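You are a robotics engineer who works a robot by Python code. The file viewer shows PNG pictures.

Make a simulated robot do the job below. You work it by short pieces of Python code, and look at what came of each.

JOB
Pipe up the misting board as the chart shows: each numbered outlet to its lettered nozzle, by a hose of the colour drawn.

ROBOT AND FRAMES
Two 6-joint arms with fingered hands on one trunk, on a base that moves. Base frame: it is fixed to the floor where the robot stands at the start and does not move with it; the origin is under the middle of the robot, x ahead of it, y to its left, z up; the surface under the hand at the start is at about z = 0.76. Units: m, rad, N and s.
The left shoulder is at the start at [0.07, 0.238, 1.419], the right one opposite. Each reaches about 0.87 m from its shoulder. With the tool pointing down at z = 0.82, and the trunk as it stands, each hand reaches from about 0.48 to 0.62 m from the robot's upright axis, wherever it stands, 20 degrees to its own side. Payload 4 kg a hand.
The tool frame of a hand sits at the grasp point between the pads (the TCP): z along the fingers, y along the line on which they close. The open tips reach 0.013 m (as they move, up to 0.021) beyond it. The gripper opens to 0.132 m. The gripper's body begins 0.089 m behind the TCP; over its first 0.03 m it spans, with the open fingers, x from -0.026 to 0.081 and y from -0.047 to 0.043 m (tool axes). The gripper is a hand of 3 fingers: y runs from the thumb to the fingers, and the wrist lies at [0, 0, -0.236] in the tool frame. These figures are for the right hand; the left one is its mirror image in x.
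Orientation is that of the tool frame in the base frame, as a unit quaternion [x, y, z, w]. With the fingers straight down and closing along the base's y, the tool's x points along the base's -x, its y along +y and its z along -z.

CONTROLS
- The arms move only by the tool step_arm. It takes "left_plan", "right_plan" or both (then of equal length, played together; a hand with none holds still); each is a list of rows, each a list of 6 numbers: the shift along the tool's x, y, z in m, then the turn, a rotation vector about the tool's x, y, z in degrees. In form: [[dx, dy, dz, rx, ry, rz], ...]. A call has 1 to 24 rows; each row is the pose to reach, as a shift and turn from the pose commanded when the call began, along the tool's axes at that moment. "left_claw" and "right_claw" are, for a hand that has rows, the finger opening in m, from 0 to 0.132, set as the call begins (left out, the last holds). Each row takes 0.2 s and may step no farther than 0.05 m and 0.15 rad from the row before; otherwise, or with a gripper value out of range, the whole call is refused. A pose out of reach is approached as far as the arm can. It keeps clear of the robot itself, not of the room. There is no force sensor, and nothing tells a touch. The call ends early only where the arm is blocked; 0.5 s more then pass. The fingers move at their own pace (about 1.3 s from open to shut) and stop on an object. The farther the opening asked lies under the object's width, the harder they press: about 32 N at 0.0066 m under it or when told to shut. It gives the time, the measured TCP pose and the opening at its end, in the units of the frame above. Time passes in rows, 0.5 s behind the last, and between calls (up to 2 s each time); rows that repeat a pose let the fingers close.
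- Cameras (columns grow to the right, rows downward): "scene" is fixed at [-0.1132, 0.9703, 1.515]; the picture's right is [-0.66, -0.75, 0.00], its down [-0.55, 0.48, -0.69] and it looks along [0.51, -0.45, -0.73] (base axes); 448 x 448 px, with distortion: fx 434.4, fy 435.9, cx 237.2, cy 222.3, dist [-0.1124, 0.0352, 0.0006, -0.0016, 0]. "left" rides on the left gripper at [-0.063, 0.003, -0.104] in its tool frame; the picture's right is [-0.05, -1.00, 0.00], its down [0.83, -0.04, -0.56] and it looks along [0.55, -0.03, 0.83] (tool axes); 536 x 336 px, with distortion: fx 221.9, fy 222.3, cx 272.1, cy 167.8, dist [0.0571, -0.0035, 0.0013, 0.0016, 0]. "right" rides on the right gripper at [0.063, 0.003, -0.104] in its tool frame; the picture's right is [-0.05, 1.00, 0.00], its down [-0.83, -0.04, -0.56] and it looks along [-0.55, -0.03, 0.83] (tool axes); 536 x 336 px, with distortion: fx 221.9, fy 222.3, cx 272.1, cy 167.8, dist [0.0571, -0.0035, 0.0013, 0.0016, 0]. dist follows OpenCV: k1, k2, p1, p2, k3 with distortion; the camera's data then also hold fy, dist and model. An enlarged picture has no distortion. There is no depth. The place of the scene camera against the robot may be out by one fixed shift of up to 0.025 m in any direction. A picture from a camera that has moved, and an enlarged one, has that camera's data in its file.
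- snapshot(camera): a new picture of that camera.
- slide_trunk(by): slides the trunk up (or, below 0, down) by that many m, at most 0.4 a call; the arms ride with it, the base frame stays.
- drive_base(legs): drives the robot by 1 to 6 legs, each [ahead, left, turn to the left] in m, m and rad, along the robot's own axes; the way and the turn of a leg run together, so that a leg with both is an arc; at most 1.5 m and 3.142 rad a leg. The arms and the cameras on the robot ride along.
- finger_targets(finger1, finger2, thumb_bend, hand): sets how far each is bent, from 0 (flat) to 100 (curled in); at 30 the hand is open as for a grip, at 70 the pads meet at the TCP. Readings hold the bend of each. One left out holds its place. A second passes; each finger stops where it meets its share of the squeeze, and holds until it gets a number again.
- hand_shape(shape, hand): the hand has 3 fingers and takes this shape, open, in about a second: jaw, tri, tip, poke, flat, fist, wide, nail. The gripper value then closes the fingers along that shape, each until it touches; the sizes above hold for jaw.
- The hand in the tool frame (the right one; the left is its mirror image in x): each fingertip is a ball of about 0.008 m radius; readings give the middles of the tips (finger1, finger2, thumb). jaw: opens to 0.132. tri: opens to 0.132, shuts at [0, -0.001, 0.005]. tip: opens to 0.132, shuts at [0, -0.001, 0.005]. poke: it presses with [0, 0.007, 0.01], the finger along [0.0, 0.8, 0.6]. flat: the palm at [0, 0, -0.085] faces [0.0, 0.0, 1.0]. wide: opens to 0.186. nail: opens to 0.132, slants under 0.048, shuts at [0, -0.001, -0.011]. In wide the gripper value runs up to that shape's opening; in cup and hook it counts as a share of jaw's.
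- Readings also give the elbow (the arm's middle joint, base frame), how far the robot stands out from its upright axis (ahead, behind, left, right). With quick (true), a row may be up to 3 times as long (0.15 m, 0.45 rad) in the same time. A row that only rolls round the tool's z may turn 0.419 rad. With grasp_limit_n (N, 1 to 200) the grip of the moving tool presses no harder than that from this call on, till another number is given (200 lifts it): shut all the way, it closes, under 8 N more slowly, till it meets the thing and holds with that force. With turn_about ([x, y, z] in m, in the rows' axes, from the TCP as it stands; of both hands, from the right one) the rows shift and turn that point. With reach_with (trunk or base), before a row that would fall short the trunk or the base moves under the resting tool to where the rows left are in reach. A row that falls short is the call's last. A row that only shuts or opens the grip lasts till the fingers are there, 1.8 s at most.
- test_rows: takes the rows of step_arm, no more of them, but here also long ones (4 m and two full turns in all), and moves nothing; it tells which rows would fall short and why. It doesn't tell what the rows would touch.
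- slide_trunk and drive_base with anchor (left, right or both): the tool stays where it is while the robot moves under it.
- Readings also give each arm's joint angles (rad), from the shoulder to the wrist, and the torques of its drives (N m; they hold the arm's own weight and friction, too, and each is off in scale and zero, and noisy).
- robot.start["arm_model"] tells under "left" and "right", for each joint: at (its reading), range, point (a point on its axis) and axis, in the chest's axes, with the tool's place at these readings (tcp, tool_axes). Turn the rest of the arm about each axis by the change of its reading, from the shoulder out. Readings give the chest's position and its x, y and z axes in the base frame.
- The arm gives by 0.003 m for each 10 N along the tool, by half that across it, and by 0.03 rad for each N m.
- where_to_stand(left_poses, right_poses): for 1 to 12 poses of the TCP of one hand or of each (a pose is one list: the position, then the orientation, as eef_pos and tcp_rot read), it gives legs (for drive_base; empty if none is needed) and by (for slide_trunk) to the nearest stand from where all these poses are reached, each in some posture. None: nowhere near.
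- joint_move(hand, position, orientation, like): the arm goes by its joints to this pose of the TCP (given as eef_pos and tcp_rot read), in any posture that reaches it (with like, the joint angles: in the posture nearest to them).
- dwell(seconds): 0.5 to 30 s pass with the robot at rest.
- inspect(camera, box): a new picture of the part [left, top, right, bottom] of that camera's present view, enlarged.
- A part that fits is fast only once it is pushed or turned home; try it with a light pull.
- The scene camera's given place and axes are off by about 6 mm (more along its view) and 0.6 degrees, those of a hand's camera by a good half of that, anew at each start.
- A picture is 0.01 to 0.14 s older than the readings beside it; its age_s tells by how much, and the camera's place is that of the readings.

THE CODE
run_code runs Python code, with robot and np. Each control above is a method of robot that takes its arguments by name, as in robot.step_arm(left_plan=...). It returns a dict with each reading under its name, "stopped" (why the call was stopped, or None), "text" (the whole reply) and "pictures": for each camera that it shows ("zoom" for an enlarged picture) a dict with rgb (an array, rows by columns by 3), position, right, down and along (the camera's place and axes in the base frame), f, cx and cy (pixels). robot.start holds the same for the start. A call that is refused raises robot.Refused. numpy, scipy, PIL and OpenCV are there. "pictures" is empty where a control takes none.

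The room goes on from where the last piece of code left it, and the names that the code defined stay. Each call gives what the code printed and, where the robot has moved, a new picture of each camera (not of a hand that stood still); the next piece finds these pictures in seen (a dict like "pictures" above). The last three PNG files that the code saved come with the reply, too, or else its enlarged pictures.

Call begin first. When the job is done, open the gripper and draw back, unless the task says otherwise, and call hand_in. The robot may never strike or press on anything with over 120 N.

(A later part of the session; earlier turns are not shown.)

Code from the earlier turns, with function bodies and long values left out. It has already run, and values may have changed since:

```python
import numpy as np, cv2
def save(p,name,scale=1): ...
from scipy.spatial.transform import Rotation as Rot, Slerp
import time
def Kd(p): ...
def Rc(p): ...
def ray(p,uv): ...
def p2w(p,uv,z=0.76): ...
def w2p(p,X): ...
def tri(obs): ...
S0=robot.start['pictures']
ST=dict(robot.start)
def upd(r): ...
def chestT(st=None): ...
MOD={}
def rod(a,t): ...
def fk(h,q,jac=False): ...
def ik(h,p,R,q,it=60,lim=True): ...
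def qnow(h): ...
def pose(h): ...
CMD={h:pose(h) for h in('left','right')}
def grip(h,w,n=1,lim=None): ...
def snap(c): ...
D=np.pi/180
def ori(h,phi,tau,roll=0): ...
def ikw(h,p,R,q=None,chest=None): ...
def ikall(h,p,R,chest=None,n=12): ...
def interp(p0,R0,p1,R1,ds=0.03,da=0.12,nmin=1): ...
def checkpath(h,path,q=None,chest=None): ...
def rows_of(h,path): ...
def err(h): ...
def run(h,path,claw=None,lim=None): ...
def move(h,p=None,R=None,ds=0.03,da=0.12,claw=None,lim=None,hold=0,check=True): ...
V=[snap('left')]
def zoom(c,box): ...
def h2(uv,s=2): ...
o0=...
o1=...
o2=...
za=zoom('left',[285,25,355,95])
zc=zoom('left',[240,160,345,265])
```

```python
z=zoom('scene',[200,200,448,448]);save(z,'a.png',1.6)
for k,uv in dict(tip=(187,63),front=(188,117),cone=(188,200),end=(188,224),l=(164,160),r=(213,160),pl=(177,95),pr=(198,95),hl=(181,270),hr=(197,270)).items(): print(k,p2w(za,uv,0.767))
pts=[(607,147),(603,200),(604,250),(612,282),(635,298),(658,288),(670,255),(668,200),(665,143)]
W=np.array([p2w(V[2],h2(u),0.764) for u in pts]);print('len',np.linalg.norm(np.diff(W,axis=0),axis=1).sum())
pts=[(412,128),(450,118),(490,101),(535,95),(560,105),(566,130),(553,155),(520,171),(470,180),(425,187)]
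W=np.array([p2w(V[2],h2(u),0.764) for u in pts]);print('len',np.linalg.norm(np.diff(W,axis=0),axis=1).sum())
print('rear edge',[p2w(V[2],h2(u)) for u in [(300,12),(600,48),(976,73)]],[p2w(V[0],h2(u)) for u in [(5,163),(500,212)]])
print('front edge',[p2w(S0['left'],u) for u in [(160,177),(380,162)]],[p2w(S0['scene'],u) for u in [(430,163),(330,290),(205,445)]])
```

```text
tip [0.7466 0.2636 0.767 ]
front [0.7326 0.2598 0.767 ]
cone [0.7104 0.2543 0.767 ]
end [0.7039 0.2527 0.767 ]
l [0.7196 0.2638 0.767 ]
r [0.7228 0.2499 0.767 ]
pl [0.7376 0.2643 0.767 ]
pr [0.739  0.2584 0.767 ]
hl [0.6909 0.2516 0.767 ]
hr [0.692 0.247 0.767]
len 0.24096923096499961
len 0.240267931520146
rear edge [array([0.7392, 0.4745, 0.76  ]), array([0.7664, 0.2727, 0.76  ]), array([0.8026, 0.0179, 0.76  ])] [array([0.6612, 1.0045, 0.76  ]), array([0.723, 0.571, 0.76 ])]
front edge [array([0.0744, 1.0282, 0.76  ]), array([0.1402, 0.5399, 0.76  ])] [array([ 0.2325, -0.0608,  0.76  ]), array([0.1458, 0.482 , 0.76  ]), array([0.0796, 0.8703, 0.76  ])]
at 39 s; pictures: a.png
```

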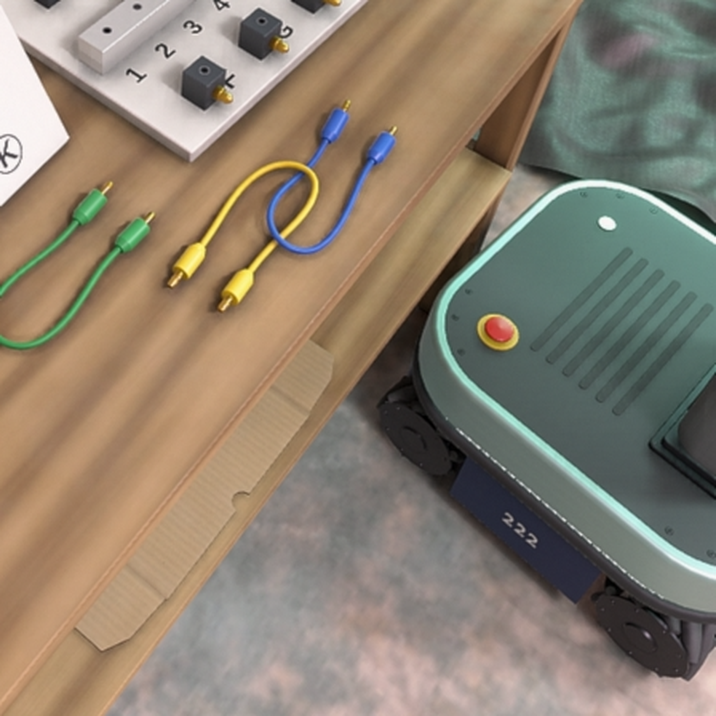

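```python
TA=8.3*D;U=np.array([np.cos(TA),np.sin(TA),0]);Vv=np.array([-np.sin(TA),np.cos(TA),0]);Z=np.array([0,0,1.])
def uvz(p): p=np.array(p);return np.array([p@U,p@Vv,p[2]])
def xyz(u,v,z): return u*U+v*Vv+z*Z
for zz in(0.2,0.3,0.35,0.4,0.45):
    print(zz,[uvz(p2w(z,h2(u,1.6),zz)) for u in [(510,173),(110,714),(470,148)]],'base',p2w(z,h2((497,328),1.6),zz),p2w(z,h2((607,223),1.6),zz))
print('floor',p2w(z,h2((420,310),1.6),0),p2w(z,h2((420,470),1.6),0),p2w(z,h2((650,678),1.6),0))
print('wheel',p2w(z,h2((420,440),1.6),0.075),p2w(z,h2((637,637),1.6),0.075))
for p,phi,tau in [((0.1,0.6,0.9),-60,20),((0.05,0.6,0.9),-60,30),((0.1,0.65,0.9),-60,0),((0.1,0.7,0.95),-60,0),((0.1,0.7,0.95),90,0),((0.1,0.7,0.95),120,0)]:
    print(p,phi,tau,ikall('left',p,ori('left',phi,tau)))
```

```text
0.2 [array([ 0.2635, -0.1759,  0.2   ]), array([0.2476, 0.7093, 0.2   ]), array([ 0.328 , -0.1802,  0.2   ])] base [0.1504 0.0819 0.2   ] [ 0.149  -0.1627  0.2   ]
0.3 [array([ 0.2456, -0.0883,  0.3   ]), array([0.2309, 0.7297, 0.3   ]), array([ 0.3052, -0.0923,  0.3   ])] base [0.1303 0.1495 0.3   ] [ 0.1291 -0.0766  0.3   ]
0.35 [array([ 0.2367, -0.0445,  0.35  ]), array([0.2226, 0.7398, 0.35  ]), array([ 0.2938, -0.0483,  0.35  ])] base [0.1203 0.1833 0.35  ] [ 0.1191 -0.0335  0.35  ]
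0.4 [array([ 0.2277, -0.0007,  0.4   ]), array([0.2142, 0.75  , 0.4   ]), array([ 0.2824, -0.0043,  0.4   ])] base [0.1103 0.217  0.4   ] [0.1091 0.0096 0.4   ]
0.45 [array([0.2188, 0.0432, 0.45  ]), array([0.2059, 0.7601, 0.45  ]), array([0.271 , 0.0397, 0.45  ])] base [0.1003 0.2508 0.45  ] [0.0991 0.0527 0.45  ]
floor [0.2829 0.0064 0.    ] [0.1295 0.2005 0.    ] [-0.2096  0.2007  0.    ]
wheel [0.1427 0.2068 0.075 ] [-0.1715  0.211   0.075 ]
(0.1, 0.6, 0.9) -60 20 []
(0.05, 0.6, 0.9) -60 30 []
(0.1, 0.65, 0.9) -60 0 []
(0.1, 0.7, 0.95) -60 0 []
(0.1, 0.7, 0.95) 90 0 []
(0.1, 0.7, 0.95) 120 0 []
at 39 s; pictures: none, as the robot has not moved
```

```python
def chest_at(ub,vb,zc=1.418,dh=0):
    p=xyz(ub,vb,zc);return p,rod([0,0,1],TA+dh*D)
def margin(h,q):
    rg=MOD[h]['rg'];return np.minimum(q-rg[:,0],rg[:,1]-q).min()
T0=TA/D
for zc in(1.49,1.42,1.3):
  for dv in(-0.1,0,0.1):
    ch=chest_at(-0.02,0.25,zc)
    for u in(0.40,0.585):
      for phi in (60,90):
        s=ikall('right',xyz(u,0.25+dv,0.82),ori('right',T0+phi,30,180),ch,n=8)
        print(zc,dv,u,phi,[ (np.round(q,2),round(margin('right',q),2)) for q in s])
```

```text
1.49 -0.1 0.4 60 [(array([-0.05, -0.08,  1.24, -2.69,  0.97,  0.29]), np.float64(0.17))]
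1.49 -0.1 0.4 90 [(array([ 0.14, -0.04,  1.02,  0.52, -1.21,  2.95]), np.float64(0.05)), (array([ 0.14, -0.04,  1.01, -2.63,  1.21, -0.19]), np.float64(0.24))]
1.49 -0.1 0.585 60 []
1.49 -0.1 0.585 90 []
1.49 0 0.4 60 []
1.49 0 0.4 90 [(array([ 0.18, -0.23,  0.91, -2.81,  1.1 , -0.11]), np.float64(0.05))]
1.49 0 0.585 60 []
1.49 0 0.585 90 []
1.49 0.1 0.4 60 []
1.49 0.1 0.4 90 []
1.49 0.1 0.585 60 []
1.49 0.1 0.585 90 []
1.42 -0.1 0.4 60 [(array([-0.14, -0.11,  1.56, -2.76,  1.19,  0.39]), np.float64(0.1))]
1.42 -0.1 0.4 90 [(array([ 0.05, -0.05,  1.37, -2.67,  1.43, -0.07]), np.float64(0.19))]
1.42 -0.1 0.585 60 [(array([ 0.56, -0.06,  0.64, -2.67,  0.97,  0.32]), np.float64(0.19))]
1.42 -0.1 0.585 90 []
1.42 0 0.4 60 []
1.42 0 0.4 90 []
1.42 0 0.585 60 [(array([ 0.7 , -0.22,  0.34, -2.79,  0.77,  0.42]), np.float64(0.07))]
1.42 0 0.585 90 []
1.42 0.1 0.4 60 []
1.42 0.1 0.4 90 []
1.42 0.1 0.585 60 []
1.42 0.1 0.585 90 []
1.3 -0.1 0.4 60 [(array([-0.16, -0.17,  1.96, -2.85,  1.55,  0.51]), np.float64(0.02)), (array([-0.16, -0.17,  1.96,  0.29, -1.55, -2.63]), np.float64(0.24))]
1.3 -0.1 0.4 90 [(array([ 0.03, -0.08,  1.77, -2.69,  1.78,  0.1 ]), np.float64(0.18))]
1.3 -0.1 0.585 60 [(array([ 0.44, -0.08,  1.23, -2.77,  1.39,  0.53]), np.float64(0.09)), (array([ 0.44, -0.08,  1.23,  0.37, -1.39, -2.61]), np.float64(0.32))]
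1.3 -0.1 0.585 90 [(array([ 0.68, -0.04,  0.84, -2.65,  1.51, -0.  ]), np.float64(0.21))]
1.3 0 0.4 60 []
1.3 0 0.4 90 []
1.3 0 0.585 60 []
1.3 0 0.585 90 [(array([ 0.74, -0.21,  0.71, -2.78,  1.39,  0.08]), np.float64(0.09))]
1.3 0.1 0.4 60 []
1.3 0.1 0.4 90 []
1.3 0.1 0.585 60 []
1.3 0.1 0.585 90 []
at 39 s; pictures: none, as the robot has not moved
```

```python
for uv in [(362,232),(385,210),(375,240),(205,270),(475,270),(500,295),(195,262),(160,185)]:
    print(uv,p2w(S0['left'],uv,0.0),p2w(S0['left'],uv,0.1))
save(S0['left'],'a.png',2)
```

```text
(362, 232) [-0.959   0.0188  0.    ] [-0.844   0.0844  0.1   ]
(385, 210) [-0.7176 -0.0793  0.    ] [-0.6232 -0.0054  0.1   ]
(375, 240) [-1.044  -0.1067  0.    ] [-0.9219 -0.0304  0.1   ]
(205, 270) [-1.5322  1.2926  0.    ] [-1.3684  1.2497  0.1   ]
(475, 270) [-1.3545 -1.0387  0.    ] [-1.2059 -0.8831  0.1   ]
(500, 295) [-1.7079 -1.4462  0.    ] [-1.5291 -1.2558  0.1   ]
(195, 262) [-1.416   1.3661  0.    ] [-1.2622  1.3169  0.1   ]
(160, 185) [-0.572  1.482  0.   ] [-0.49    1.4229  0.1   ]
at 39 s; pictures: a.png
```

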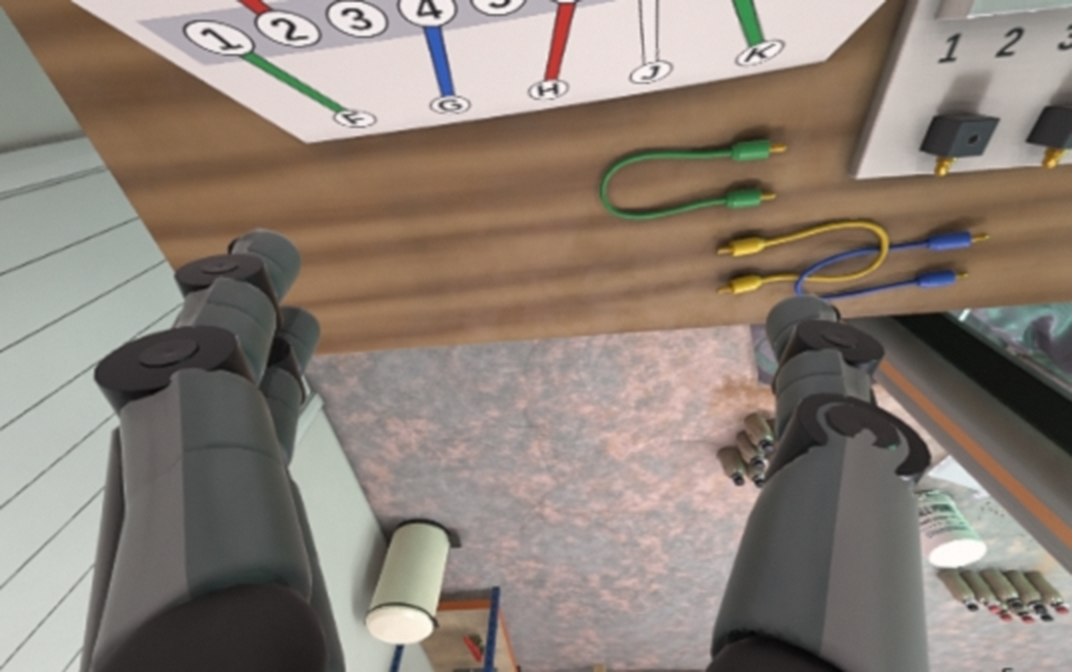

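```python
def sync():
    for h in('left','right'): CMD[h]=pose(h)
def base():
    x,y,th=ST['robot x, y, heading'];p=uvz([x,y,0]);return p[0],p[1],(th-TA)/D
def drive_to(u,v,dh=0,**kw):
    x,y,th=ST['robot x, y, heading'];t=xyz(u,v,0);d=rod([0,0,1],-th)@(t-np.array([x,y,0]))
    r=upd(robot.drive_base(legs=[[float(d[0]),float(d[1]),float(TA+dh*D-th)]],**kw));sync()
    print('base',np.round(base(),4),r['stopped']);return r
def trunk(zc,**kw):
    by=zc-ST['chest position'][2]
    r=upd(robot.slide_trunk(by=float(by),**kw));sync();print('trunk',ST['chest position'],r['stopped']);return r
move('left',(0.58,0.30,1.06),ori('left',10,40))
move('right',(0.60,-0.02,1.05),ori('right',25,25,180))
trunk(1.47)
drive_to(-0.045,0.0,-8.3)
drive_to(-0.045,0.0,0)
drive_to(-0.03,0.45,0)
print(uvz(pose('left')[0]),uvz(pose('right')[0]),ST['stands out'])
```

```text
Traceback (most recent call last):
  File "code14", line 14, in <module>
    move('right',(0.60,-0.02,1.05),ori('right',25,25,180))
    ~~~~^^^^^^^^^^^^^^^^^^^^^^^^^^^^^^^^^^^^^^^^^^^^^^^^^^
  File "code6", line 50, in move
    if w>0.002 or j>0.9: raise RuntimeError(f'unreachable {w:.4f} jump {j:.2f} q {q}')
                         ^^^^^^^^^^^^^^^^^^^^^^^^^^^^^^^^^^^^^^^^^^^^^^^^^^^^^^^^^^^^^
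RuntimeError: unreachable 1.3947 jump 3.02 q [ 2.9671 -0.4014  0.0349  2.8623 -2.0071 -3.002 ]
at 40 s; pictures: scene, left
```

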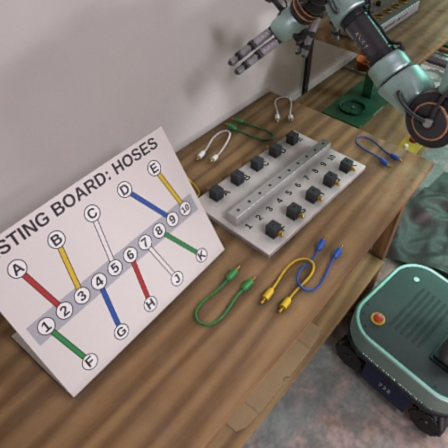

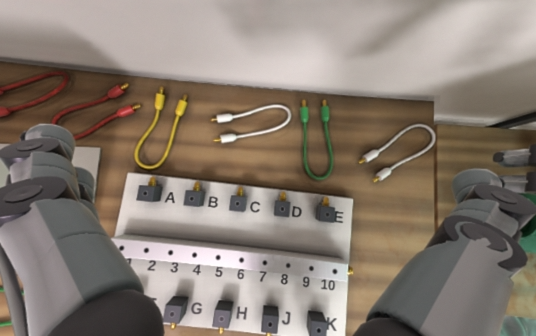

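```python
sc=snap('scene')
print('chart top',tri([(sc,(162,126)),(V[0],h2((423,540)))]))
trunk(1.48)
drive_to(-0.045,0.0,-8.3)
drive_to(-0.045,0.0,0)
drive_to(-0.03,0.28,0)
print(uvz(pose('left')[0]),uvz(pose('right')[0]),ST['stands out'])
move('right',xyz(0.55,0.12,1.05),ori('right',T0+20,20,180))
print(qnow('right'),err('right'))
```

```text
chart top (array([0.543 , 0.5659, 1.0081]), [0.02517842690135313, 0.025178426901352968])
trunk [0.0034, 0.0022, 1.4817] None
base [-0.0464 -0.0032 -8.2427] None
base [-0.0479  0.0028 -0.0494] None
base [-0.0292  0.2783  0.0079] None
[0.5495 0.5784 1.1245] [0.5996 0.2954 1.0497] [0.676, 0.25, 0.41, 0.307]
Traceback (most recent call last):
  File "code15", line 9, in <module>
    move('right',xyz(0.55,0.12,1.05),ori('right',T0+20,20,180))
    ~~~~^^^^^^^^^^^^^^^^^^^^^^^^^^^^^^^^^^^^^^^^^^^^^^^^^^^^^^^
  File "code6", line 50, in move
    if w>0.002 or j>0.9: raise RuntimeError(f'unreachable {w:.4f} jump {j:.2f} q {q}')
                         ^^^^^^^^^^^^^^^^^^^^^^^^^^^^^^^^^^^^^^^^^^^^^^^^^^^^^^^^^^^^^
RuntimeError: unreachable 1.4173 jump 3.03 q [ 2.9671 -0.4014  0.0349  2.8623 -2.0071 -3.002 ]
at 47 s; pictures: scene, right, left
```

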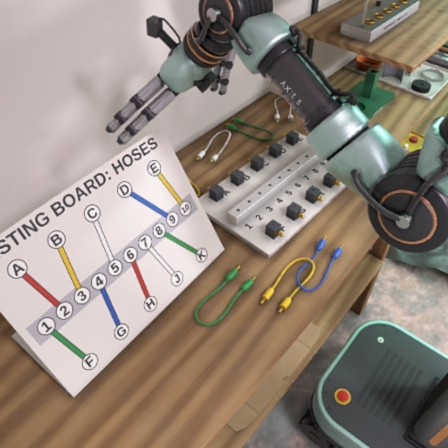

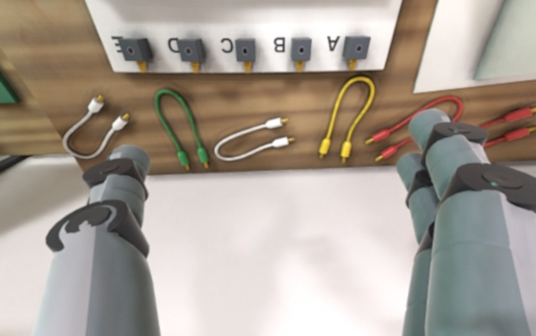

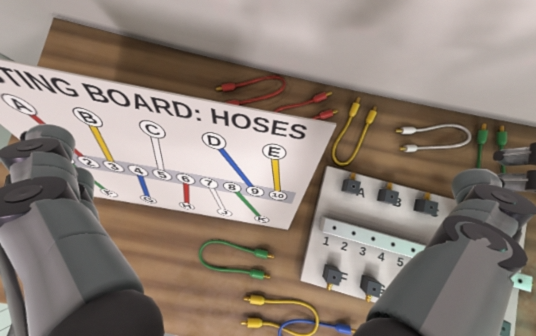

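```python
for h in MOD: MOD[h]['rg'][2,0]=0.22
def q7(q): return [float(x) for x in (q[0],q[1],0,q[2],q[3],q[4],q[5])]
def jmove(h,p,R,like=None):
    kw=dict(hand=h,position=[float(x) for x in p],orientation=[float(x) for x in Rot.from_matrix(R).as_quat()])
    if like is not None: kw['like']=q7(like)
    r=upd(robot.joint_move(**kw));CMD[h]=(np.array(p,float),R);print('jmove',r['stopped'],err(h),qnow(h));return r
L1=snap('left');R1=snap('right')
print('chart top',uvz(tri([(sc,(162,126)),(L1,(336,124))])[0]),tri([(sc,(162,126)),(L1,(336,124))])[1],'bottom',uvz(tri([(sc,(225,251)),(L1,(288,229))])[0]))
p,R=xyz(0.53,0.10,1.06),ori('right',T0+20,25,180)
s=ikall('right',p,R);print(s)
q=[x for x in s if abs(x[3])<1.5][0]
jmove('right',p,R,q)
```

```text
chart top [0.6119 0.5214 1.0238] [0.001961207097553415, 0.00196120709755323] bottom [0.4619 0.5104 0.7438]
[array([ 0.198 , -0.0829,  1.7848,  0.0635, -1.5711, -1.9071])]
jmove None (array([-0.0001,  0.0003, -0.0002]), array([0.0663, 0.1002, 0.1947])) [ 0.194 -0.082  1.798  0.066 -1.578 -1.908]
at 51 s; pictures: scene, right
```

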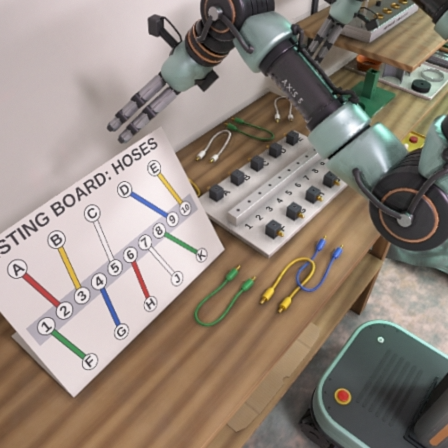

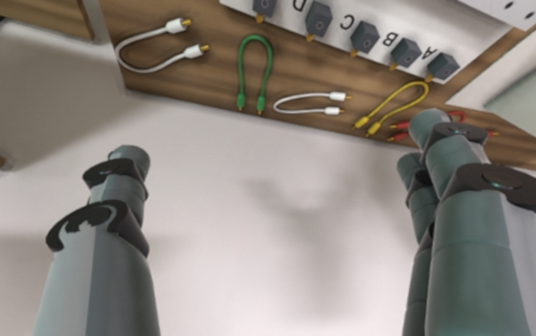

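```python
import os,pickle
BP=np.array([0.4444,0.3306,5.74*D,0.803,0.03765,0.09])
NAMES=[str(i) for i in range(1,11)]+list('ABCDE')+list('FGHJK')
def holes(bp):
    c=np.array([bp[0],bp[1],bp[3]]);a=np.array([np.cos(bp[2]),np.sin(bp[2]),0]);b=np.array([np.sin(bp[2]),-np.cos(bp[2]),0]);H={}
    for i in range(10):H[str(i+1)]=c+b*(i-4.5)*bp[4]
    for i,k in enumerate('ABCDE'):H[k]=c+a*bp[5]+b*(i-2)*2*bp[4]
    for i,k in enumerate('FGHJK'):H[k]=c-a*bp[5]+b*(i-2)*2*bp[4]
    return H
H=holes(BP)
def ortho(p,c,half=0.012,res=0.0002,ex=np.array([1.,0,0]),ey=np.array([0,1.,0])):
    n=int(half/res);g=np.arange(-n,n+1)*res
    X=c[None,None]+g[None,:,None]*ex+g[:,None,None]*ey
    uv=w2p(p,X.reshape(-1,3)).reshape(len(g),len(g),2).astype(np.float32)
    return cv2.remap(p['rgb'],uv[...,0],uv[...,1],cv2.INTER_LINEAR),g
def findhole(p,c,half=0.013,rad=0.0036):
    res=0.0002
    im,g=ortho(p,c,half,res);gray=cv2.GaussianBlur(im.astype(np.float32).mean(2),(0,0),1.0)
    k=int(0.006/res);yy,xx=np.mgrid[-k:k+1,-k:k+1];rr=np.hypot(xx,yy)*res
    inn=np.clip((rad-rr)/res,0,1)*(rr>rad*0.5);out=np.clip((rr-rad)/res,0,1)*np.clip((rad+0.0011-rr)/res,0,1)
    ker=(out/out.sum()-inn/inn.sum()).astype(np.float32)
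    s=cv2.filter2D(np.log(gray+15),-1,ker);s[:k]=s[-k:]=-9;s[:,:k]=s[:,-k:]=-9
    j,i=np.unravel_index(s.argmax(),s.shape)
    def sub(a,b,c_): d=a-2*b+c_;return 0 if d>=0 or min(a,c_)<-8 else 0.5*(a-c_)/d
    di=sub(s[j,i-1],s[j,i],s[j,i+1]);dj=sub(s[j-1,i],s[j,i],s[j+1,i])
    X=c+np.array([g[i]+di*res,g[j]+dj*res,0]);vis=im.copy();cv2.circle(vis,(i,j),int(rad/res),(255,0,0),1)
    return X,float(s[j,i]),vis
def zoomat(cam,p,X,hw=44,hh=28):
    uv=w2p(p,X);Hh,Ww=p['rgb'].shape[:2]
    if cam=='scene':hh=hw
    if not(3<uv[0]<Ww-3 and 3<uv[1]<Hh-3) or (X-p['position'])@p['along']<0.02:return None
    l=int(np.clip(uv[0]-hw,0,Ww-2*hw));t=int(np.clip(uv[1]-hh,0,Hh-2*hh))
    return zoom(cam,[l,t,l+2*hw,t+2*hh])
def lite(p): return {k:v for k,v in p.items() if k!='rgb'}
def survey(cam,names=NAMES):
    p=snap(cam);obs=[];vs=[]
    for k in names:
        zz=zoomat(cam,p,H[k],37 if cam=='scene' else 44)
        if zz is None: vs.append(np.zeros((131,131,3),np.uint8));continue
        X,s,vis=findhole(zz,H[k]);cv2.putText(vis,f'{k} {s:.2f}',(2,14),0,0.45,(255,255,0),1);vs.append(cv2.resize(vis,(131,131)))
        obs.append(dict(cam=cam,name=k,p=lite(zz),uv=w2p(zz,X),s=s,X=X))
    return p,obs,vs
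move('left',xyz(0.46,0.44,1.09),ori('left',T0-10,35))
move('left',xyz(0.52,0.30,0.95),ori('left',T0-20,25))
t=time.time();p,obs,vs=survey('left');print(time.time()-t,ST['t'])
OBS=[obs];save(np.vstack([np.hstack(vs[:10]),np.hstack(vs[10:])]),'a.png')
for o in obs:print(o['name'],round(o['s'],2),(o['X']-H[o['name']])*1000)
```

```text
Traceback (most recent call last):
  File "code17", line 45, in <module>
    move('left',xyz(0.52,0.30,0.95),ori('left',T0-20,25))
    ~~~~^^^^^^^^^^^^^^^^^^^^^^^^^^^^^^^^^^^^^^^^^^^^^^^^^
  File "code6", line 50, in move
    if w>0.002 or j>0.9: raise RuntimeError(f'unreachable {w:.4f} jump {j:.2f} q {q}')
                         ^^^^^^^^^^^^^^^^^^^^^^^^^^^^^^^^^^^^^^^^^^^^^^^^^^^^^^^^^^^^^
RuntimeError: unreachable 0.0369 jump 0.20 q [ 0.1475 -0.4014  1.374  -0.3247 -1.1213  1.2779]
at 53 s; pictures: scene, left
```

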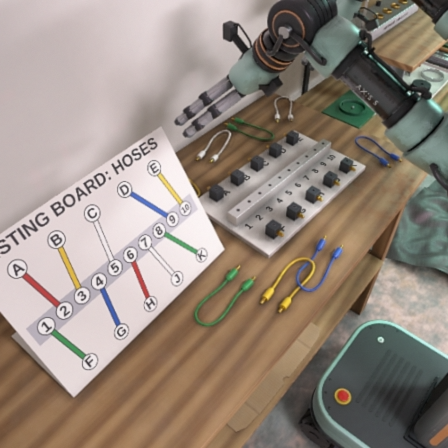

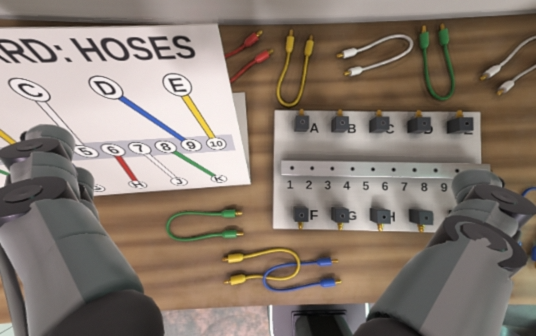

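```python
OBS=[];rowsv=[]
def calview(h,p,R):
    move(h,p,R);robot.dwell(seconds=0.5)
    pp,obs,vs=survey(h);OBS.append(obs);rowsv.append(cv2.resize(np.hstack(vs),None,fx=0.6,fy=0.6,interpolation=cv2.INTER_AREA))
    print(qnow(h),[(o['name'],np.round((o['X']-H[o['name']])[:2]*1000,1).tolist()) for o in obs if o['s']>0.35])
t=time.time()
calview('left',xyz(0.52,0.35,0.93),ori('left',T0-20,25))
calview('left',xyz(0.42,0.33,0.90),ori('left',T0-50,35))
calview('left',xyz(0.42,0.36,0.88),ori('left',T0-10,55))
print(time.time()-t)
save(np.vstack(rowsv),'a.png')
```

```text
[-0.065 -0.169  2.143 -0.086 -1.442  1.403] [('1', [-3.3, -0.2]), ('2', [-3.4, -0.5]), ('3', [-3.4, -0.7]), ('4', [-3.5, -1.1]), ('5', [-3.6, -1.5]), ('6', [-3.6, -1.9]), ('7', [-3.7, -2.5]), ('8', [-3.7, -3.0]), ('9', [-3.7, -3.5]), ('A', [-5.7, -0.8]), ('B', [-5.7, -1.3]), ('C', [-5.7, -2.1]), ('D', [-5.7, -3.1]), ('E', [-5.6, -4.2]), ('F', [-1.1, 0.1]), ('G', [-1.4, -0.6]), ('H', [-1.5, -1.4]), ('J', [-1.8, -2.4])]
[-0.424 -0.052  2.227  0.353 -1.126  0.857] [('1', [-3.0, -0.9]), ('2', [-3.0, -1.1]), ('3', [-3.1, -1.4]), ('4', [-3.2, -1.7]), ('5', [-3.2, -2.0]), ('6', [-3.2, -2.4]), ('7', [-3.3, -2.8]), ('8', [-3.3, -3.2]), ('9', [-3.4, -3.7]), ('10', [-3.4, -4.2]), ('A', [-5.6, -1.6]), ('B', [-5.6, -1.9]), ('C', [-5.7, -2.5]), ('D', [-5.7, -3.2]), ('E', [-5.6, -4.1]), ('F', [-0.7, -0.5]), ('G', [-0.9, -1.1]), ('H', [-1.1, -1.9]), ('J', [-1.2, -2.7]), ('K', [-1.4, -3.8])]
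[-0.56  -0.155  2.196  0.286 -0.777  0.932] [('1', [-2.8, -0.2]), ('2', [-2.8, -0.4]), ('3', [-2.9, -0.5]), ('4', [-2.9, -0.7]), ('5', [-3.0, -1.0]), ('6', [-3.0, -1.2]), ('7', [-3.1, -1.5]), ('8', [-3.1, -1.7]), ('9', [-3.1, -2.1]), ('10', [-3.1, -2.4]), ('A', [-5.4, -0.7]), ('B', [-5.5, -1.0]), ('C', [-5.5, -1.4]), ('D', [-5.6, -1.9]), ('E', [-5.6, -2.4]), ('F', [-0.3, 0.2]), ('G', [-0.5, -0.3]), ('H', [-0.6, -0.8]), ('J', [-0.7, -1.4]), ('K', [-0.8, -2.1])]
68.24927043914795
at 58 s; pictures: scene, left, a.png
```

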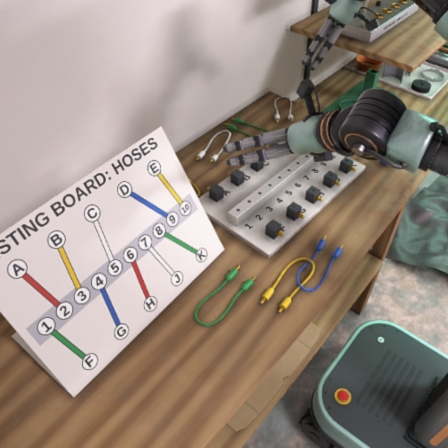

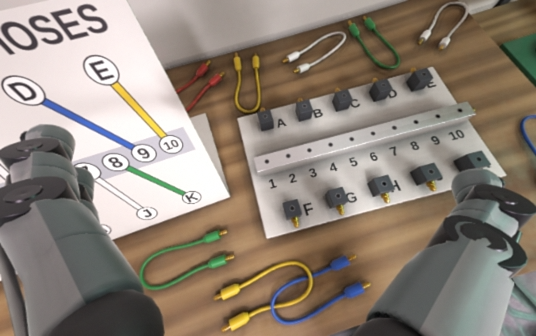

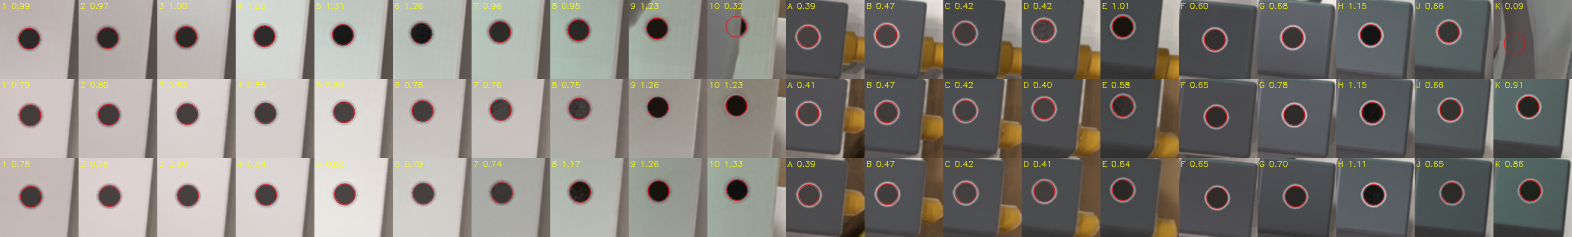

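```python
rowsv=[]
calview('left',xyz(0.47,0.38,0.92),ori('left',T0+25,10))
calview('left',xyz(0.44,0.30,0.88),ori('left',T0-80,45))
move('left',xyz(0.42,0.45,1.05),ori('left',T0-10,35))
calview('right',xyz(0.42,0.15,0.93),ori('right',T0+45,10,180))
calview('right',xyz(0.45,0.18,0.88),ori('right',T0+60,30,180))
calview('right',xyz(0.36,0.16,0.90),ori('right',T0+10,10,180))
calview('right',xyz(0.50,0.12,0.93),ori('right',T0+75,0,180))
move('right',xyz(0.50,0.05,1.05),ori('right',T0+30,25,180))
pp,obs,vs=survey('scene');OBS.append(obs);rowsv.append(cv2.resize(np.hstack(vs),None,fx=0.6,fy=0.6,interpolation=cv2.INTER_AREA))
save(np.vstack(rowsv),'a.png')
```

```text
Traceback (most recent call last):
  File "code19", line 3, in <module>
    calview('left',xyz(0.47,0.38,0.92),ori('left',T0+25,10))
    ~~~~~~~^^^^^^^^^^^^^^^^^^^^^^^^^^^^^^^^^^^^^^^^^^^^^^^^^
  File "code18", line 4, in calview
    move(h,p,R);robot.dwell(seconds=0.5)
    ~~~~^^^^^^^
  File "code6", line 50, in move
    if w>0.002 or j>0.9: raise RuntimeError(f'unreachable {w:.4f} jump {j:.2f} q {q}')
                         ^^^^^^^^^^^^^^^^^^^^^^^^^^^^^^^^^^^^^^^^^^^^^^^^^^^^^^^^^^^^^
RuntimeError: unreachable 0.0217 jump 0.71 q [ 0.1688 -0.3731  1.3456 -0.4533 -1.379   2.099 ]
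at 58 s; pictures: none, as the robot has not moved
```

```python
def spheres(h,q,chest=None,w=None):
    c,A=chest or chestT();p,R,J,pts=fk(h,q,True);sx=1 if h=='right' else -1
    w=ST[h+'_width'] if w is None else w
    ty=w/2+0.008;ky=0.044+0.17*w
    L=[(0.012,ty,0.005,.008),(-0.012,ty,0.005,.008),(0,-ty,0.004,.008),(0.012,(ty+ky)/2,-0.018,.011),(-0.012,(ty+ky)/2,-0.018,.011),(0,-(ty+ky)/2,-0.018,.011),
       (0.012,ky,-0.042,.014),(-0.012,ky,-0.042,.014),(0,-ky,-0.042,.014),(0,0.037,-0.075,.024),(0,-0.037,-0.075,.016),(0,0,-0.125,.046),(0,0,-0.18,.048),(0.066,0,-0.106,.02),(0.06,0,-0.14,.015),(0,0,-0.236,.066)]
    L=np.array(L);P=p+(L[:,:3]*[sx,1,1])@R.T;r=list(L[:,3]);P=list(P)
    wr=p-0.236*R[:,2];el=pts[2];sh=pts[1]
    for t in(0.25,0.5,0.75):P.append(wr+(el-wr)*t);r.append(0.058)
    P.append(el);r.append(0.075)
    P.append((el+sh)/2);r.append(0.07)
    return c+np.array(P)@A.T,np.array(r)
def boxd(P,lo,hi):
    d=np.maximum(np.maximum(lo-P,P-hi),0);return np.linalg.norm(d,axis=1)
def envclear(P,r):
    Q=np.stack([P@U,P@Vv,P[:,2]],1)
    d=dict(table=boxd(Q,np.array([0.215,-1.2,0]),np.array([0.8,1.2,0.76]))-r,
      board=boxd(Q,np.array([0.36,0.05,0.76]),np.array([0.62,0.47,0.803]))-r, wall=0.83-Q[:,0]-r)
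    a=np.array([0.445,0.76]);b=np.array([0.612,1.025]);t=np.clip(((Q[:,[0,2]]-a)@(b-a))/((b-a)@(b-a)),0,1)
    d2=np.linalg.norm(Q[:,[0,2]]-a-t[:,None]*(b-a),axis=1);dv=np.maximum(np.maximum(0.515-Q[:,1],Q[:,1]-0.95),0)
    d['chart']=np.hypot(d2,dv)-r-0.004
    return {k:float(v.min()) for k,v in d.items()}
def armclear(h,q,qo=None,chest=None,w=None,wo=None):
    o='left' if h=='right' else 'right'
    P,r=spheres(h,q,chest,w);d=envclear(P,r)
    P2,r2=spheres(o,qnow(o) if qo is None else qo,chest,wo)
    d['other']=float((np.linalg.norm(P[:,None]-P2[None],axis=2)-r[:,None]-r2[None]).min());return d
def fmt(d): return {k:round(v,3) for k,v in d.items()}
def goalq(h,p,R,chest=None,q0=None):
    q0=qnow(h) if q0 is None else q0
    q,e=ikw(h,p,R,q0,chest)
    if e<5e-4 and np.abs(q-q0).max()<1.5:return q
    s=ikall(h,p,R,chest,n=8)
    if not s:raise RuntimeError('no IK')
    return min(s,key=lambda x:np.abs(x-q0).sum())
def jpath(h,p,R,q1=None,ds=0.03,da=0.12):
    q0=qnow(h);q1=goalq(h,p,R) if q1 is None else q1;c,A=chestT()
    n=2
    while True:
        qs=[q0+(q1-q0)*k/n for k in range(n+1)];ps=[fk(h,q) for q in qs]
        if max(np.linalg.norm(a[0]-b[0]) for a,b in zip(ps,ps[1:]))<ds and max(Rot.from_matrix(a[1].T@b[1]).magnitude() for a,b in zip(ps,ps[1:]))<da:break
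        n=int(n*1.3)+1
    path=[(c+A@a,A@b) for a,b in ps[1:]];path[-1]=(np.array(p,float),R)
    return path,qs
def go(h,p,R,minc=0.012,claw=None,ds=0.03,da=0.12,q1=None):
    path,qs=jpath(h,np.array(p,float),R,q1,ds,da);cl=[armclear(h,q) for q in qs[1:]]
    d={k:min(x[k] for x in cl) for k in cl[0]}
    if min(d.values())<minc:raise RuntimeError(f'clearance {fmt(d)}')
    return run(h,path,claw)
def calview(h,p,R):
    try: go(h,p,R)
    except RuntimeError as e:
        print('skip',e)
        if 'stopped' in str(e): raise
        return
    robot.dwell(seconds=0.5)
    pp,obs,vs=survey(h);OBS.append(obs);rowsv.append(cv2.resize(np.hstack(vs),None,fx=0.6,fy=0.6,interpolation=cv2.INTER_AREA))
    print(h,qnow(h),err(h),len([o for o in obs if o['s']>0.35]))
rowsv=[]
calview('left',xyz(0.47,0.42,0.92),ori('left',T0+15,10))
calview('left',xyz(0.42,0.28,0.88),ori('left',T0-75,45))
go('left',xyz(0.42,0.45,1.05),ori('left',T0-10,35))
calview('right',xyz(0.42,0.15,0.93),ori('right',T0+45,10,180))
calview('right',xyz(0.45,0.18,0.88),ori('right',T0+60,30,180))
calview('right',xyz(0.36,0.14,0.90),ori('right',T0+10,10,180))
calview('right',xyz(0.50,0.12,0.93),ori('right',T0+75,0,180))
go('right',xyz(0.50,0.05,1.05),ori('right',T0+30,25,180))
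pp,obs,vs=survey('scene');OBS.append(obs);rowsv.append(cv2.resize(np.hstack(vs),None,fx=0.6,fy=0.6,interpolation=cv2.INTER_AREA))
save(np.vstack(rowsv),'a.png')
```

```text
Traceback (most recent call last):
  File "code20", line 61, in <module>
    calview('left',xyz(0.47,0.42,0.92),ori('left',T0+15,10))
    ~~~~~~~^^^^^^^^^^^^^^^^^^^^^^^^^^^^^^^^^^^^^^^^^^^^^^^^^
  File "code20", line 52, in calview
    try: go(h,p,R)
         ~~^^^^^^^
  File "code20", line 50, in go
    return run(h,path,claw)
  File "code6", line 40, in run
    r=upd(robot.step_arm(**kw))
          ~~~~~~~~~~~~~~^^^^^^
Refused: row 1 steps farther than a row can; nothing moved
at 58 s; pictures: scene
```

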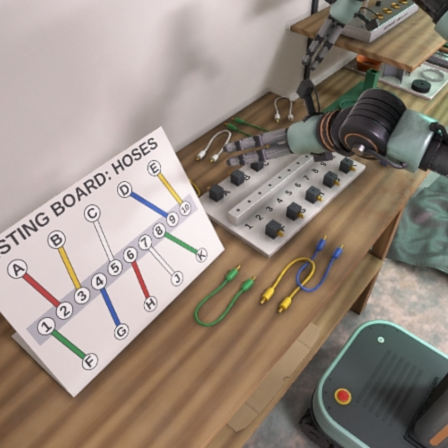

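```python
print(err('left'),qnow('left'))
r=upd(robot.dwell(seconds=0.5));print(r['text'])
print(err('left'),qnow('left'))
c,A=chestT();p,R=fk('left',qnow('left'));print(c+A@p-pose('left')[0],Rot.from_matrix(A@R@pose('left')[1].T).as_rotvec()/D)
print(uvz(pose('left')[0]))
```

```text
(array([-0.0324,  0.0769,  0.1651]), array([ 5.1769,  1.375 , -9.2043])) [-0.56  -0.155  2.196  0.286 -0.777  0.932]
t: 58.6
left_eef_pos: [0.3304, 0.494, 1.0454]
left_tcp_rot: [0.106, 0.888, -0.005, 0.448]
left_width: 0.185
left_shape: wide
left_bend: [3.0, 3.0, 0.0]
left_fingertips: [[-0.0121, 0.1008, -0.0117], [0.0118, 0.1006, -0.0118], [0.0006, -0.1017, -0.0156]]
left_joint angles: [-0.56, -0.157, 0.0, 2.197, 0.286, -0.778, 0.932]
left_joint torques: [-2.1, -2.62, 0.66, 5.5, 0.26, 0.32, 0.17]
left_elbow: [-0.1671, 0.4502, 1.1999]
right_eef_pos: [0.5102, 0.1742, 1.0597]
right_tcp_rot: [-0.24, 0.946, 0.055, 0.209]
right_width: 0.132
right_shape: jaw
right_bend: [30.0, 30.0, 27.0]
right_fingertips: [[0.0116, 0.0736, 0.0056], [-0.011, 0.0741, 0.0065], [-0.0001, -0.0764, 0.0037]]
right_joint angles: [0.195, -0.082, 0.0, 1.792, 0.066, -1.576, -1.908]
right_joint torques: [10.93, 0.28, 0.99, 4.28, 0.51, 0.0, -0.01]
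right_elbow: [0.122, 0.0898, 1.1748]
trunk travel left (down, up): [-0.928, 0.012]
robot x, y, heading: [-0.0691, 0.2711, 0.145]
stands out: [0.6, 0.25, 0.3, 0.297]
chest position: [-0.0664, 0.2737, 1.482]
chest axes: [[0.9895, 0.1443, -0.0013], [-0.1443, 0.9895, 0.0001], [0.0013, 0.0001, 1.0]]
(array([-0.0332,  0.0771,  0.1654]), array([ 5.1277,  1.3756, -9.3583])) [-0.56  -0.157  2.197  0.286 -0.778  0.932]
[-0.0019 -0.0015  0.0019] [ 0.1401 -0.1653  0.1417]
[0.3983 0.4411 1.0454]
at 59 s; pictures: scene
```

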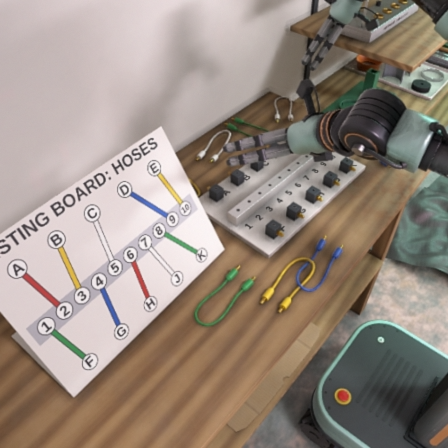

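```python
sync()
path=interp(*CMD['left'],xyz(0.52,0.35,0.93),ori('left',T0-20,25))
r=robot.test_rows(left_plan=rows_of('left',path));print(r['text']);print({k:v for k,v in r.items() if k not in('text','pictures')})
for p,R in path: print(ikw('left',p,R))
for ob in OBS: print(uvz(ob[0]['p']['position']))
```

```text
left hand would fall short: row 1, 2, 3, 4, 5, 6, 7 (row 1: the arm would meet the robot's body; short by 0.027 m and 0.07 rad; no clear posture reaches the last pose from here; it does with the base -0.071 m ahead and -0.071 to the left; it does with the tool turned by [-0.471, 0.087, -0.227] rad about the base axes; with reach_with the robot looks for a place from which the rows are in reach)
left fingertips at the last pose, as now bent (base frame): [[0.491, 0.519, 0.945], [0.469, 0.524, 0.935], [0.438, 0.323, 0.943]]
{'stopped': None, 'left hand would fall short': "row 1, 2, 3, 4, 5, 6, 7 (row 1: the arm would meet the robot's body; short by 0.027 m and 0.07 rad; no clear posture reaches the last pose from here; it does with the base -0.071 m ahead and -0.071 to the left; it does with the tool turned by [-0.471, 0.087, -0.227] rad about the base axes; with reach_with the robot looks for a place from which the rows are in reach)", 'left fingertips at the last pose, as now bent (base frame)': [[0.491, 0.519, 0.945], [0.469, 0.524, 0.935], [0.438, 0.323, 0.943]]}
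(array([-0.4599, -0.2108,  2.1165,  0.1984, -0.8657,  0.9545]), np.float64(1.7980903143965712e-05))
(array([-0.3689, -0.2612,  2.032 ,  0.1085, -0.934 ,  0.9795]), np.float64(1.2043298221638929e-06))
(array([-0.276 , -0.2954,  1.934 ,  0.0253, -0.9892,  1.0175]), np.float64(1.1863935678530722e-05))
(array([-0.1801, -0.3163,  1.8217, -0.0476, -1.0342,  1.0659]), np.float64(4.1753751377251316e-05))
(array([-0.0798, -0.3265,  1.6931, -0.1078, -1.07  ,  1.1223]), np.float64(2.3843776518938217e-07))
(array([ 0.0269, -0.3286,  1.5453, -0.1539, -1.0963,  1.1842]), np.float64(1.0686700899130618e-06))
(array([ 0.1429, -0.3249,  1.3729, -0.1857, -1.11  ,  1.2504]), np.float64(1.5002781013613738e-05))
[0.4743 0.4812 1.2191]
[0.3725 0.4387 1.171 ]
[0.3543 0.4493 1.1569]
at 59 s; pictures: scene
```

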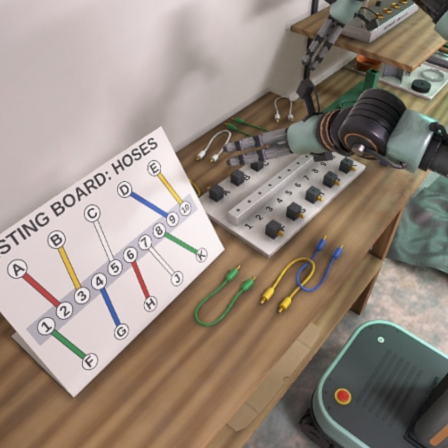

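```python
def testpath(h,path):
    r=robot.test_rows(**{h+'_plan':rows_of(h,path)})
    k=[x for x in r if 'short' in x]
    return r[k[0]] if k and 'would fall short' in r['text'] and str(r[k[0]]).startswith('row') else None
def run(h,path,claw=None,lim=None,test=True,tol=0.012):
    for i in range(0,len(path),24):
        part=path[i:i+24];kw={h+'_plan':rows_of(h,part)}
        if test:
            t=testpath(h,part)
            if t: raise RuntimeError('test: '+t[:300])
        if claw is not None and i==0: kw[h+'_claw']=claw
        if lim: kw['grasp_limit_n']=lim
        r=upd(robot.step_arm(**kw));CMD[h]=part[-1];e=err(h)
        if r['stopped'] or np.linalg.norm(e[0])>tol or np.linalg.norm(e[1])>4 or 'short' in r['text']:
            print('STOPPED',r['stopped'],e,r['text'][:1500]);CMD[h]=pose(h);raise RuntimeError('stopped')
    return r
c,A=chestT();q0=qnow('left')
for q1 in(-0.3,0.0,0.3,0.5,0.7,0.9):
    out=[]
    for q2 in(-0.12,-0.17,-0.22,-0.27,-0.32,-0.38):
        q=np.array([q1,q2,1.5-q1,0.2,-0.9,1.0]);qm=q.copy();qm[1]=0
        path=[(c+A@a,A@b) for a,b in (fk('left',qm),fk('left',q))]
        t=testpath('left',path);out.append('ok' if t is None else ('body' if 'body' in t else t[:60]))
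        if t: break
    print(q1,out)
```

```text
-0.3 ['ok', 'ok', 'body']
0.0 ['ok', 'ok', 'body']
0.3 ['ok', 'body']
0.5 ['ok', 'ok', 'ok', 'body']
0.7 ['ok', 'ok', 'ok', 'ok', 'body']
0.9 ['ok', 'ok', 'ok', 'ok', 'ok', 'body']
at 59 s; pictures: scene
```

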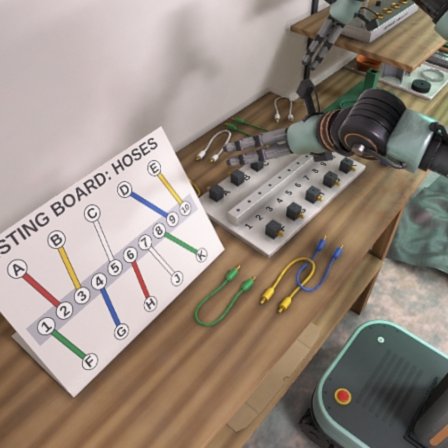

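```python
def q2min(q1): return float(np.interp(q1,[0.3,0.5,0.7,0.9,1.15],[-0.13,-0.21,-0.27,-0.32,-0.38]))
def margin(h,q):
    rg=MOD[h]['rg'];m=np.minimum(q-rg[:,0],rg[:,1]-q);m[1]=min(m[1],3*(q[1]-q2min(q[0])));return float(m.min())
def goalq(h,p,R,chest=None,q0=None):
    q0=qnow(h) if q0 is None else q0
    q,e=ikw(h,p,R,q0,chest)
    if e<5e-4 and np.abs(q-q0).max()<1.5:
        if margin(h,q)<-0.03: raise RuntimeError(f'body {q}')
        return q
    s=[x for x in ikall(h,p,R,chest,n=8) if margin(h,x)>-0.03]
    if not s:raise RuntimeError('no IK')
    return min(s,key=lambda x:np.abs(x-q0).sum())
rowsv=[]
calview('left',xyz(0.50,0.44,1.0),ori('left',T0-10,20))
calview('left',xyz(0.50,0.36,0.90),ori('left',T0-50,35))
calview('left',xyz(0.44,0.28,0.88),ori('left',T0-75,55))
go('left',xyz(0.44,0.42,1.05),ori('left',T0-30,45))
calview('right',xyz(0.42,0.12,0.93),ori('right',T0+45,10,180))
calview('right',xyz(0.45,0.18,0.88),ori('right',T0+60,30,180))
calview('right',xyz(0.36,0.10,0.90),ori('right',T0+10,10,180))
calview('right',xyz(0.47,0.08,0.93),ori('right',T0+75,0,180))
go('right',xyz(0.50,0.05,1.05),ori('right',T0+30,25,180))
pp,obs,vs=survey('scene');OBS.append(obs);rowsv.append(cv2.resize(np.hstack(vs),None,fx=0.6,fy=0.6,interpolation=cv2.INTER_AREA))
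save(np.vstack(rowsv),'a.png')
```

```text
skip body [ 0.1174 -0.1995  1.6985 -0.1334 -1.4723  1.376 ]
skip test: row 1 (row 1: the arm would meet the robot's body; short by 0.022 m and 0.052 rad; another posture of the arm reaches the last pose; with reach_with the robot looks for a place from which the rows are in reach)
skip test: row 1 (row 1: the arm would meet the robot's body; short by 0.023 m and 0.07 rad; another posture of the arm reaches the last pose; with reach_with the robot looks for a place from which the rows are in reach)
skip body [ 0.0078 -0.1575  1.647  -0.0356 -1.5323 -2.3655]
right [ 0.033 -0.093  1.382  0.387 -1.168 -2.733] (array([ 0.0004,  0.0016, -0.0002]), array([-0.2807,  0.0272, -0.2505])) 11
skip body [-0.2096 -0.1838  1.7688 -0.1453 -1.3864 -1.7849]
right [ 0.258 -0.094  1.365 -0.096 -1.623 -2.852] (array([ 0.0013,  0.0012, -0.0001]), array([-0.3998,  0.1046, -0.5184])) 8
at 67 s; pictures: scene, right, left, a.png
```

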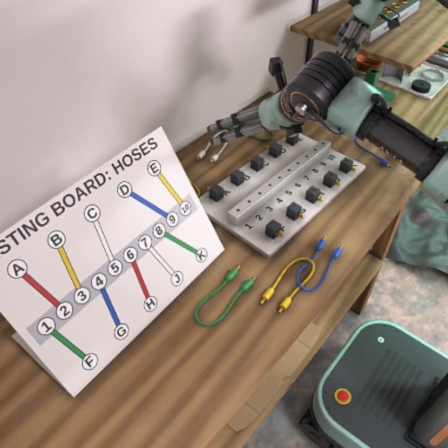

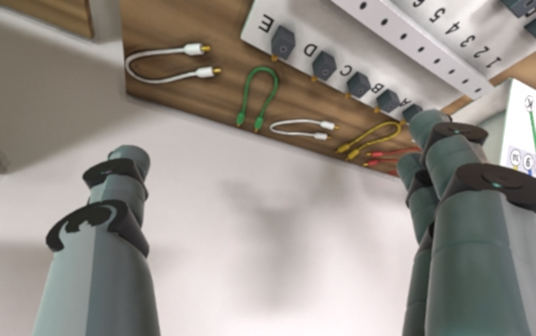

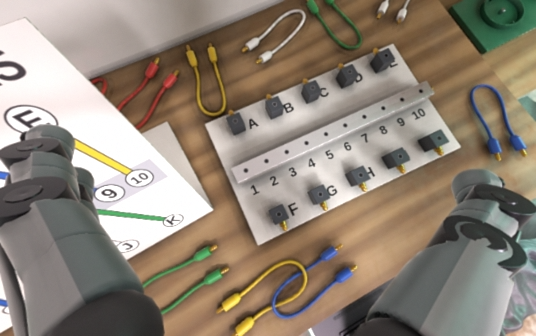

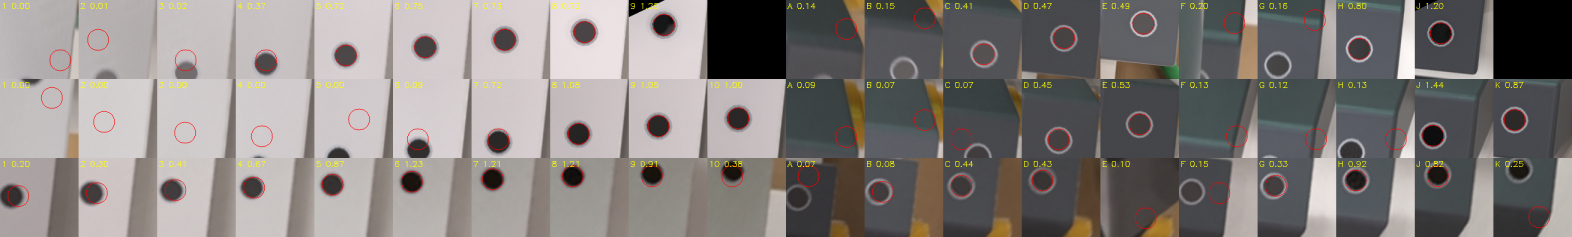

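```python
from scipy.optimize import least_squares
CAL={c:np.zeros(6) for c in('left','right','scene')}
def corr(p,cal):
    p=dict(p);R=Rc(p);pos=np.array(p['position'])+R@cal[:3];R=R@Rot.from_rotvec(cal[3:]).as_matrix()
    p.update(position=pos,right=R[:,0],down=R[:,1],along=R[:,2]);return p
def good(o): return o['s']>(0.38 if o['name'] in 'ABCDE' else 0.55) and o.get('off',0)<0.0062
for ob in OBS:
    for o in ob: o['off']=np.abs(o['X']-H[o['name']]).max()
def fitcal():
    G=[[o for o in ob if good(o)] for ob in OBS];cams=['left','right','scene']
    pre=[(np.array(g[0]['p']['position']),Rc(g[0]['p']),np.array([[(o['uv'][0]-o['p']['cx'])/o['p']['f'],(o['uv'][1]-o['p']['cy'])/o['p']['f']] for o in g])) for g in G]
    def res(x,show=False):
        Hh=holes(x[:6]);out=[]
        for i,g in enumerate(G):
            ci=cams.index(g[0]['cam']);cal=x[6+6*ci:12+6*ci];dv=x[24+6*i:30+6*i];cc=cal+dv
            pos,R,n=pre[i];pos=pos+R@cc[:3];R=R@Rot.from_rotvec(cc[3:]).as_matrix()
            X=(np.array([Hh[o['name']] for o in g])-pos)@R
            e=(X[:,:2]/X[:,2:]-n)*X[:,2:]
            if show:print(g[0]['cam'],len(g),np.round(np.sqrt((e**2).mean())*1000,3),np.round(dv[:3]*1000,2),np.round(dv[3:]/D,3))
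            out+= [e.ravel()/(0.0003 if ci==2 else 0.00012),dv[:3]/0.0004,dv[3:]/0.0015]
        out+=[x[6:9]/0.003,x[9:12]/0.006,x[12:15]/0.003,x[15:18]/0.006,x[18:21]/0.015,x[21:24]/0.01]
        return np.concatenate(out)
    x0=np.r_[BP,CAL['left'],CAL['right'],CAL['scene'],np.zeros(6*len(G))]
    s=least_squares(res,x0,loss='soft_l1',f_scale=2,x_scale=0.001);res(s.x,True)
    sd=np.sqrt(np.diag(np.linalg.inv(s.jac.T@s.jac)))
    print('BP',s.x[:6],sd[:6]*1000)
    for i,c in enumerate(cams):CAL[c]=s.x[6+6*i:12+6*i];print(c,CAL[c][:3]*1000,CAL[c][3:]/D,sd[6+6*i:9+6*i]*1000)
    return s.x[:6]
BP=fitcal();H=holes(BP)
```

```text
left 18 0.024 [ 0.4  -0.05  0.01] [ 0.001  0.    -0.027]
left 20 0.022 [0.   0.27 0.25] [-0.042 -0.074 -0.025]
left 20 0.018 [-0.41 -0.2  -0.32] [0.05  0.048 0.031]
right 10 0.02 [ 0.41  0.36 -0.43] [-0.023  0.05  -0.001]
right 5 0.036 [-0.4  -0.31  0.58] [ 0.04  -0.056 -0.003]
scene 1 0.001 [-0. -0.  0.] [ 0.001 -0.003 -0.001]
BP [0.4417 0.333  0.1051 0.8076 0.0377 0.0873] [1.2501 1.1303 2.412  1.5577 0.1615 0.3748]
left [-0.0573  0.9088 -3.308 ] [ 0.1279 -0.3904 -0.3868] [1.0054 1.0511 1.5809]
right [ 0.1878  2.1381 11.3262] [ 0.2839 -0.0757 -0.0668] [1.6458 1.5262 1.4128]
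scene [-4.9773 -1.2468  0.5064] [ 0.0335 -0.1428 -0.0241] [ 9.4386  9.3059 14.8336]
at 67 s; pictures: none, as the robot has not moved
```

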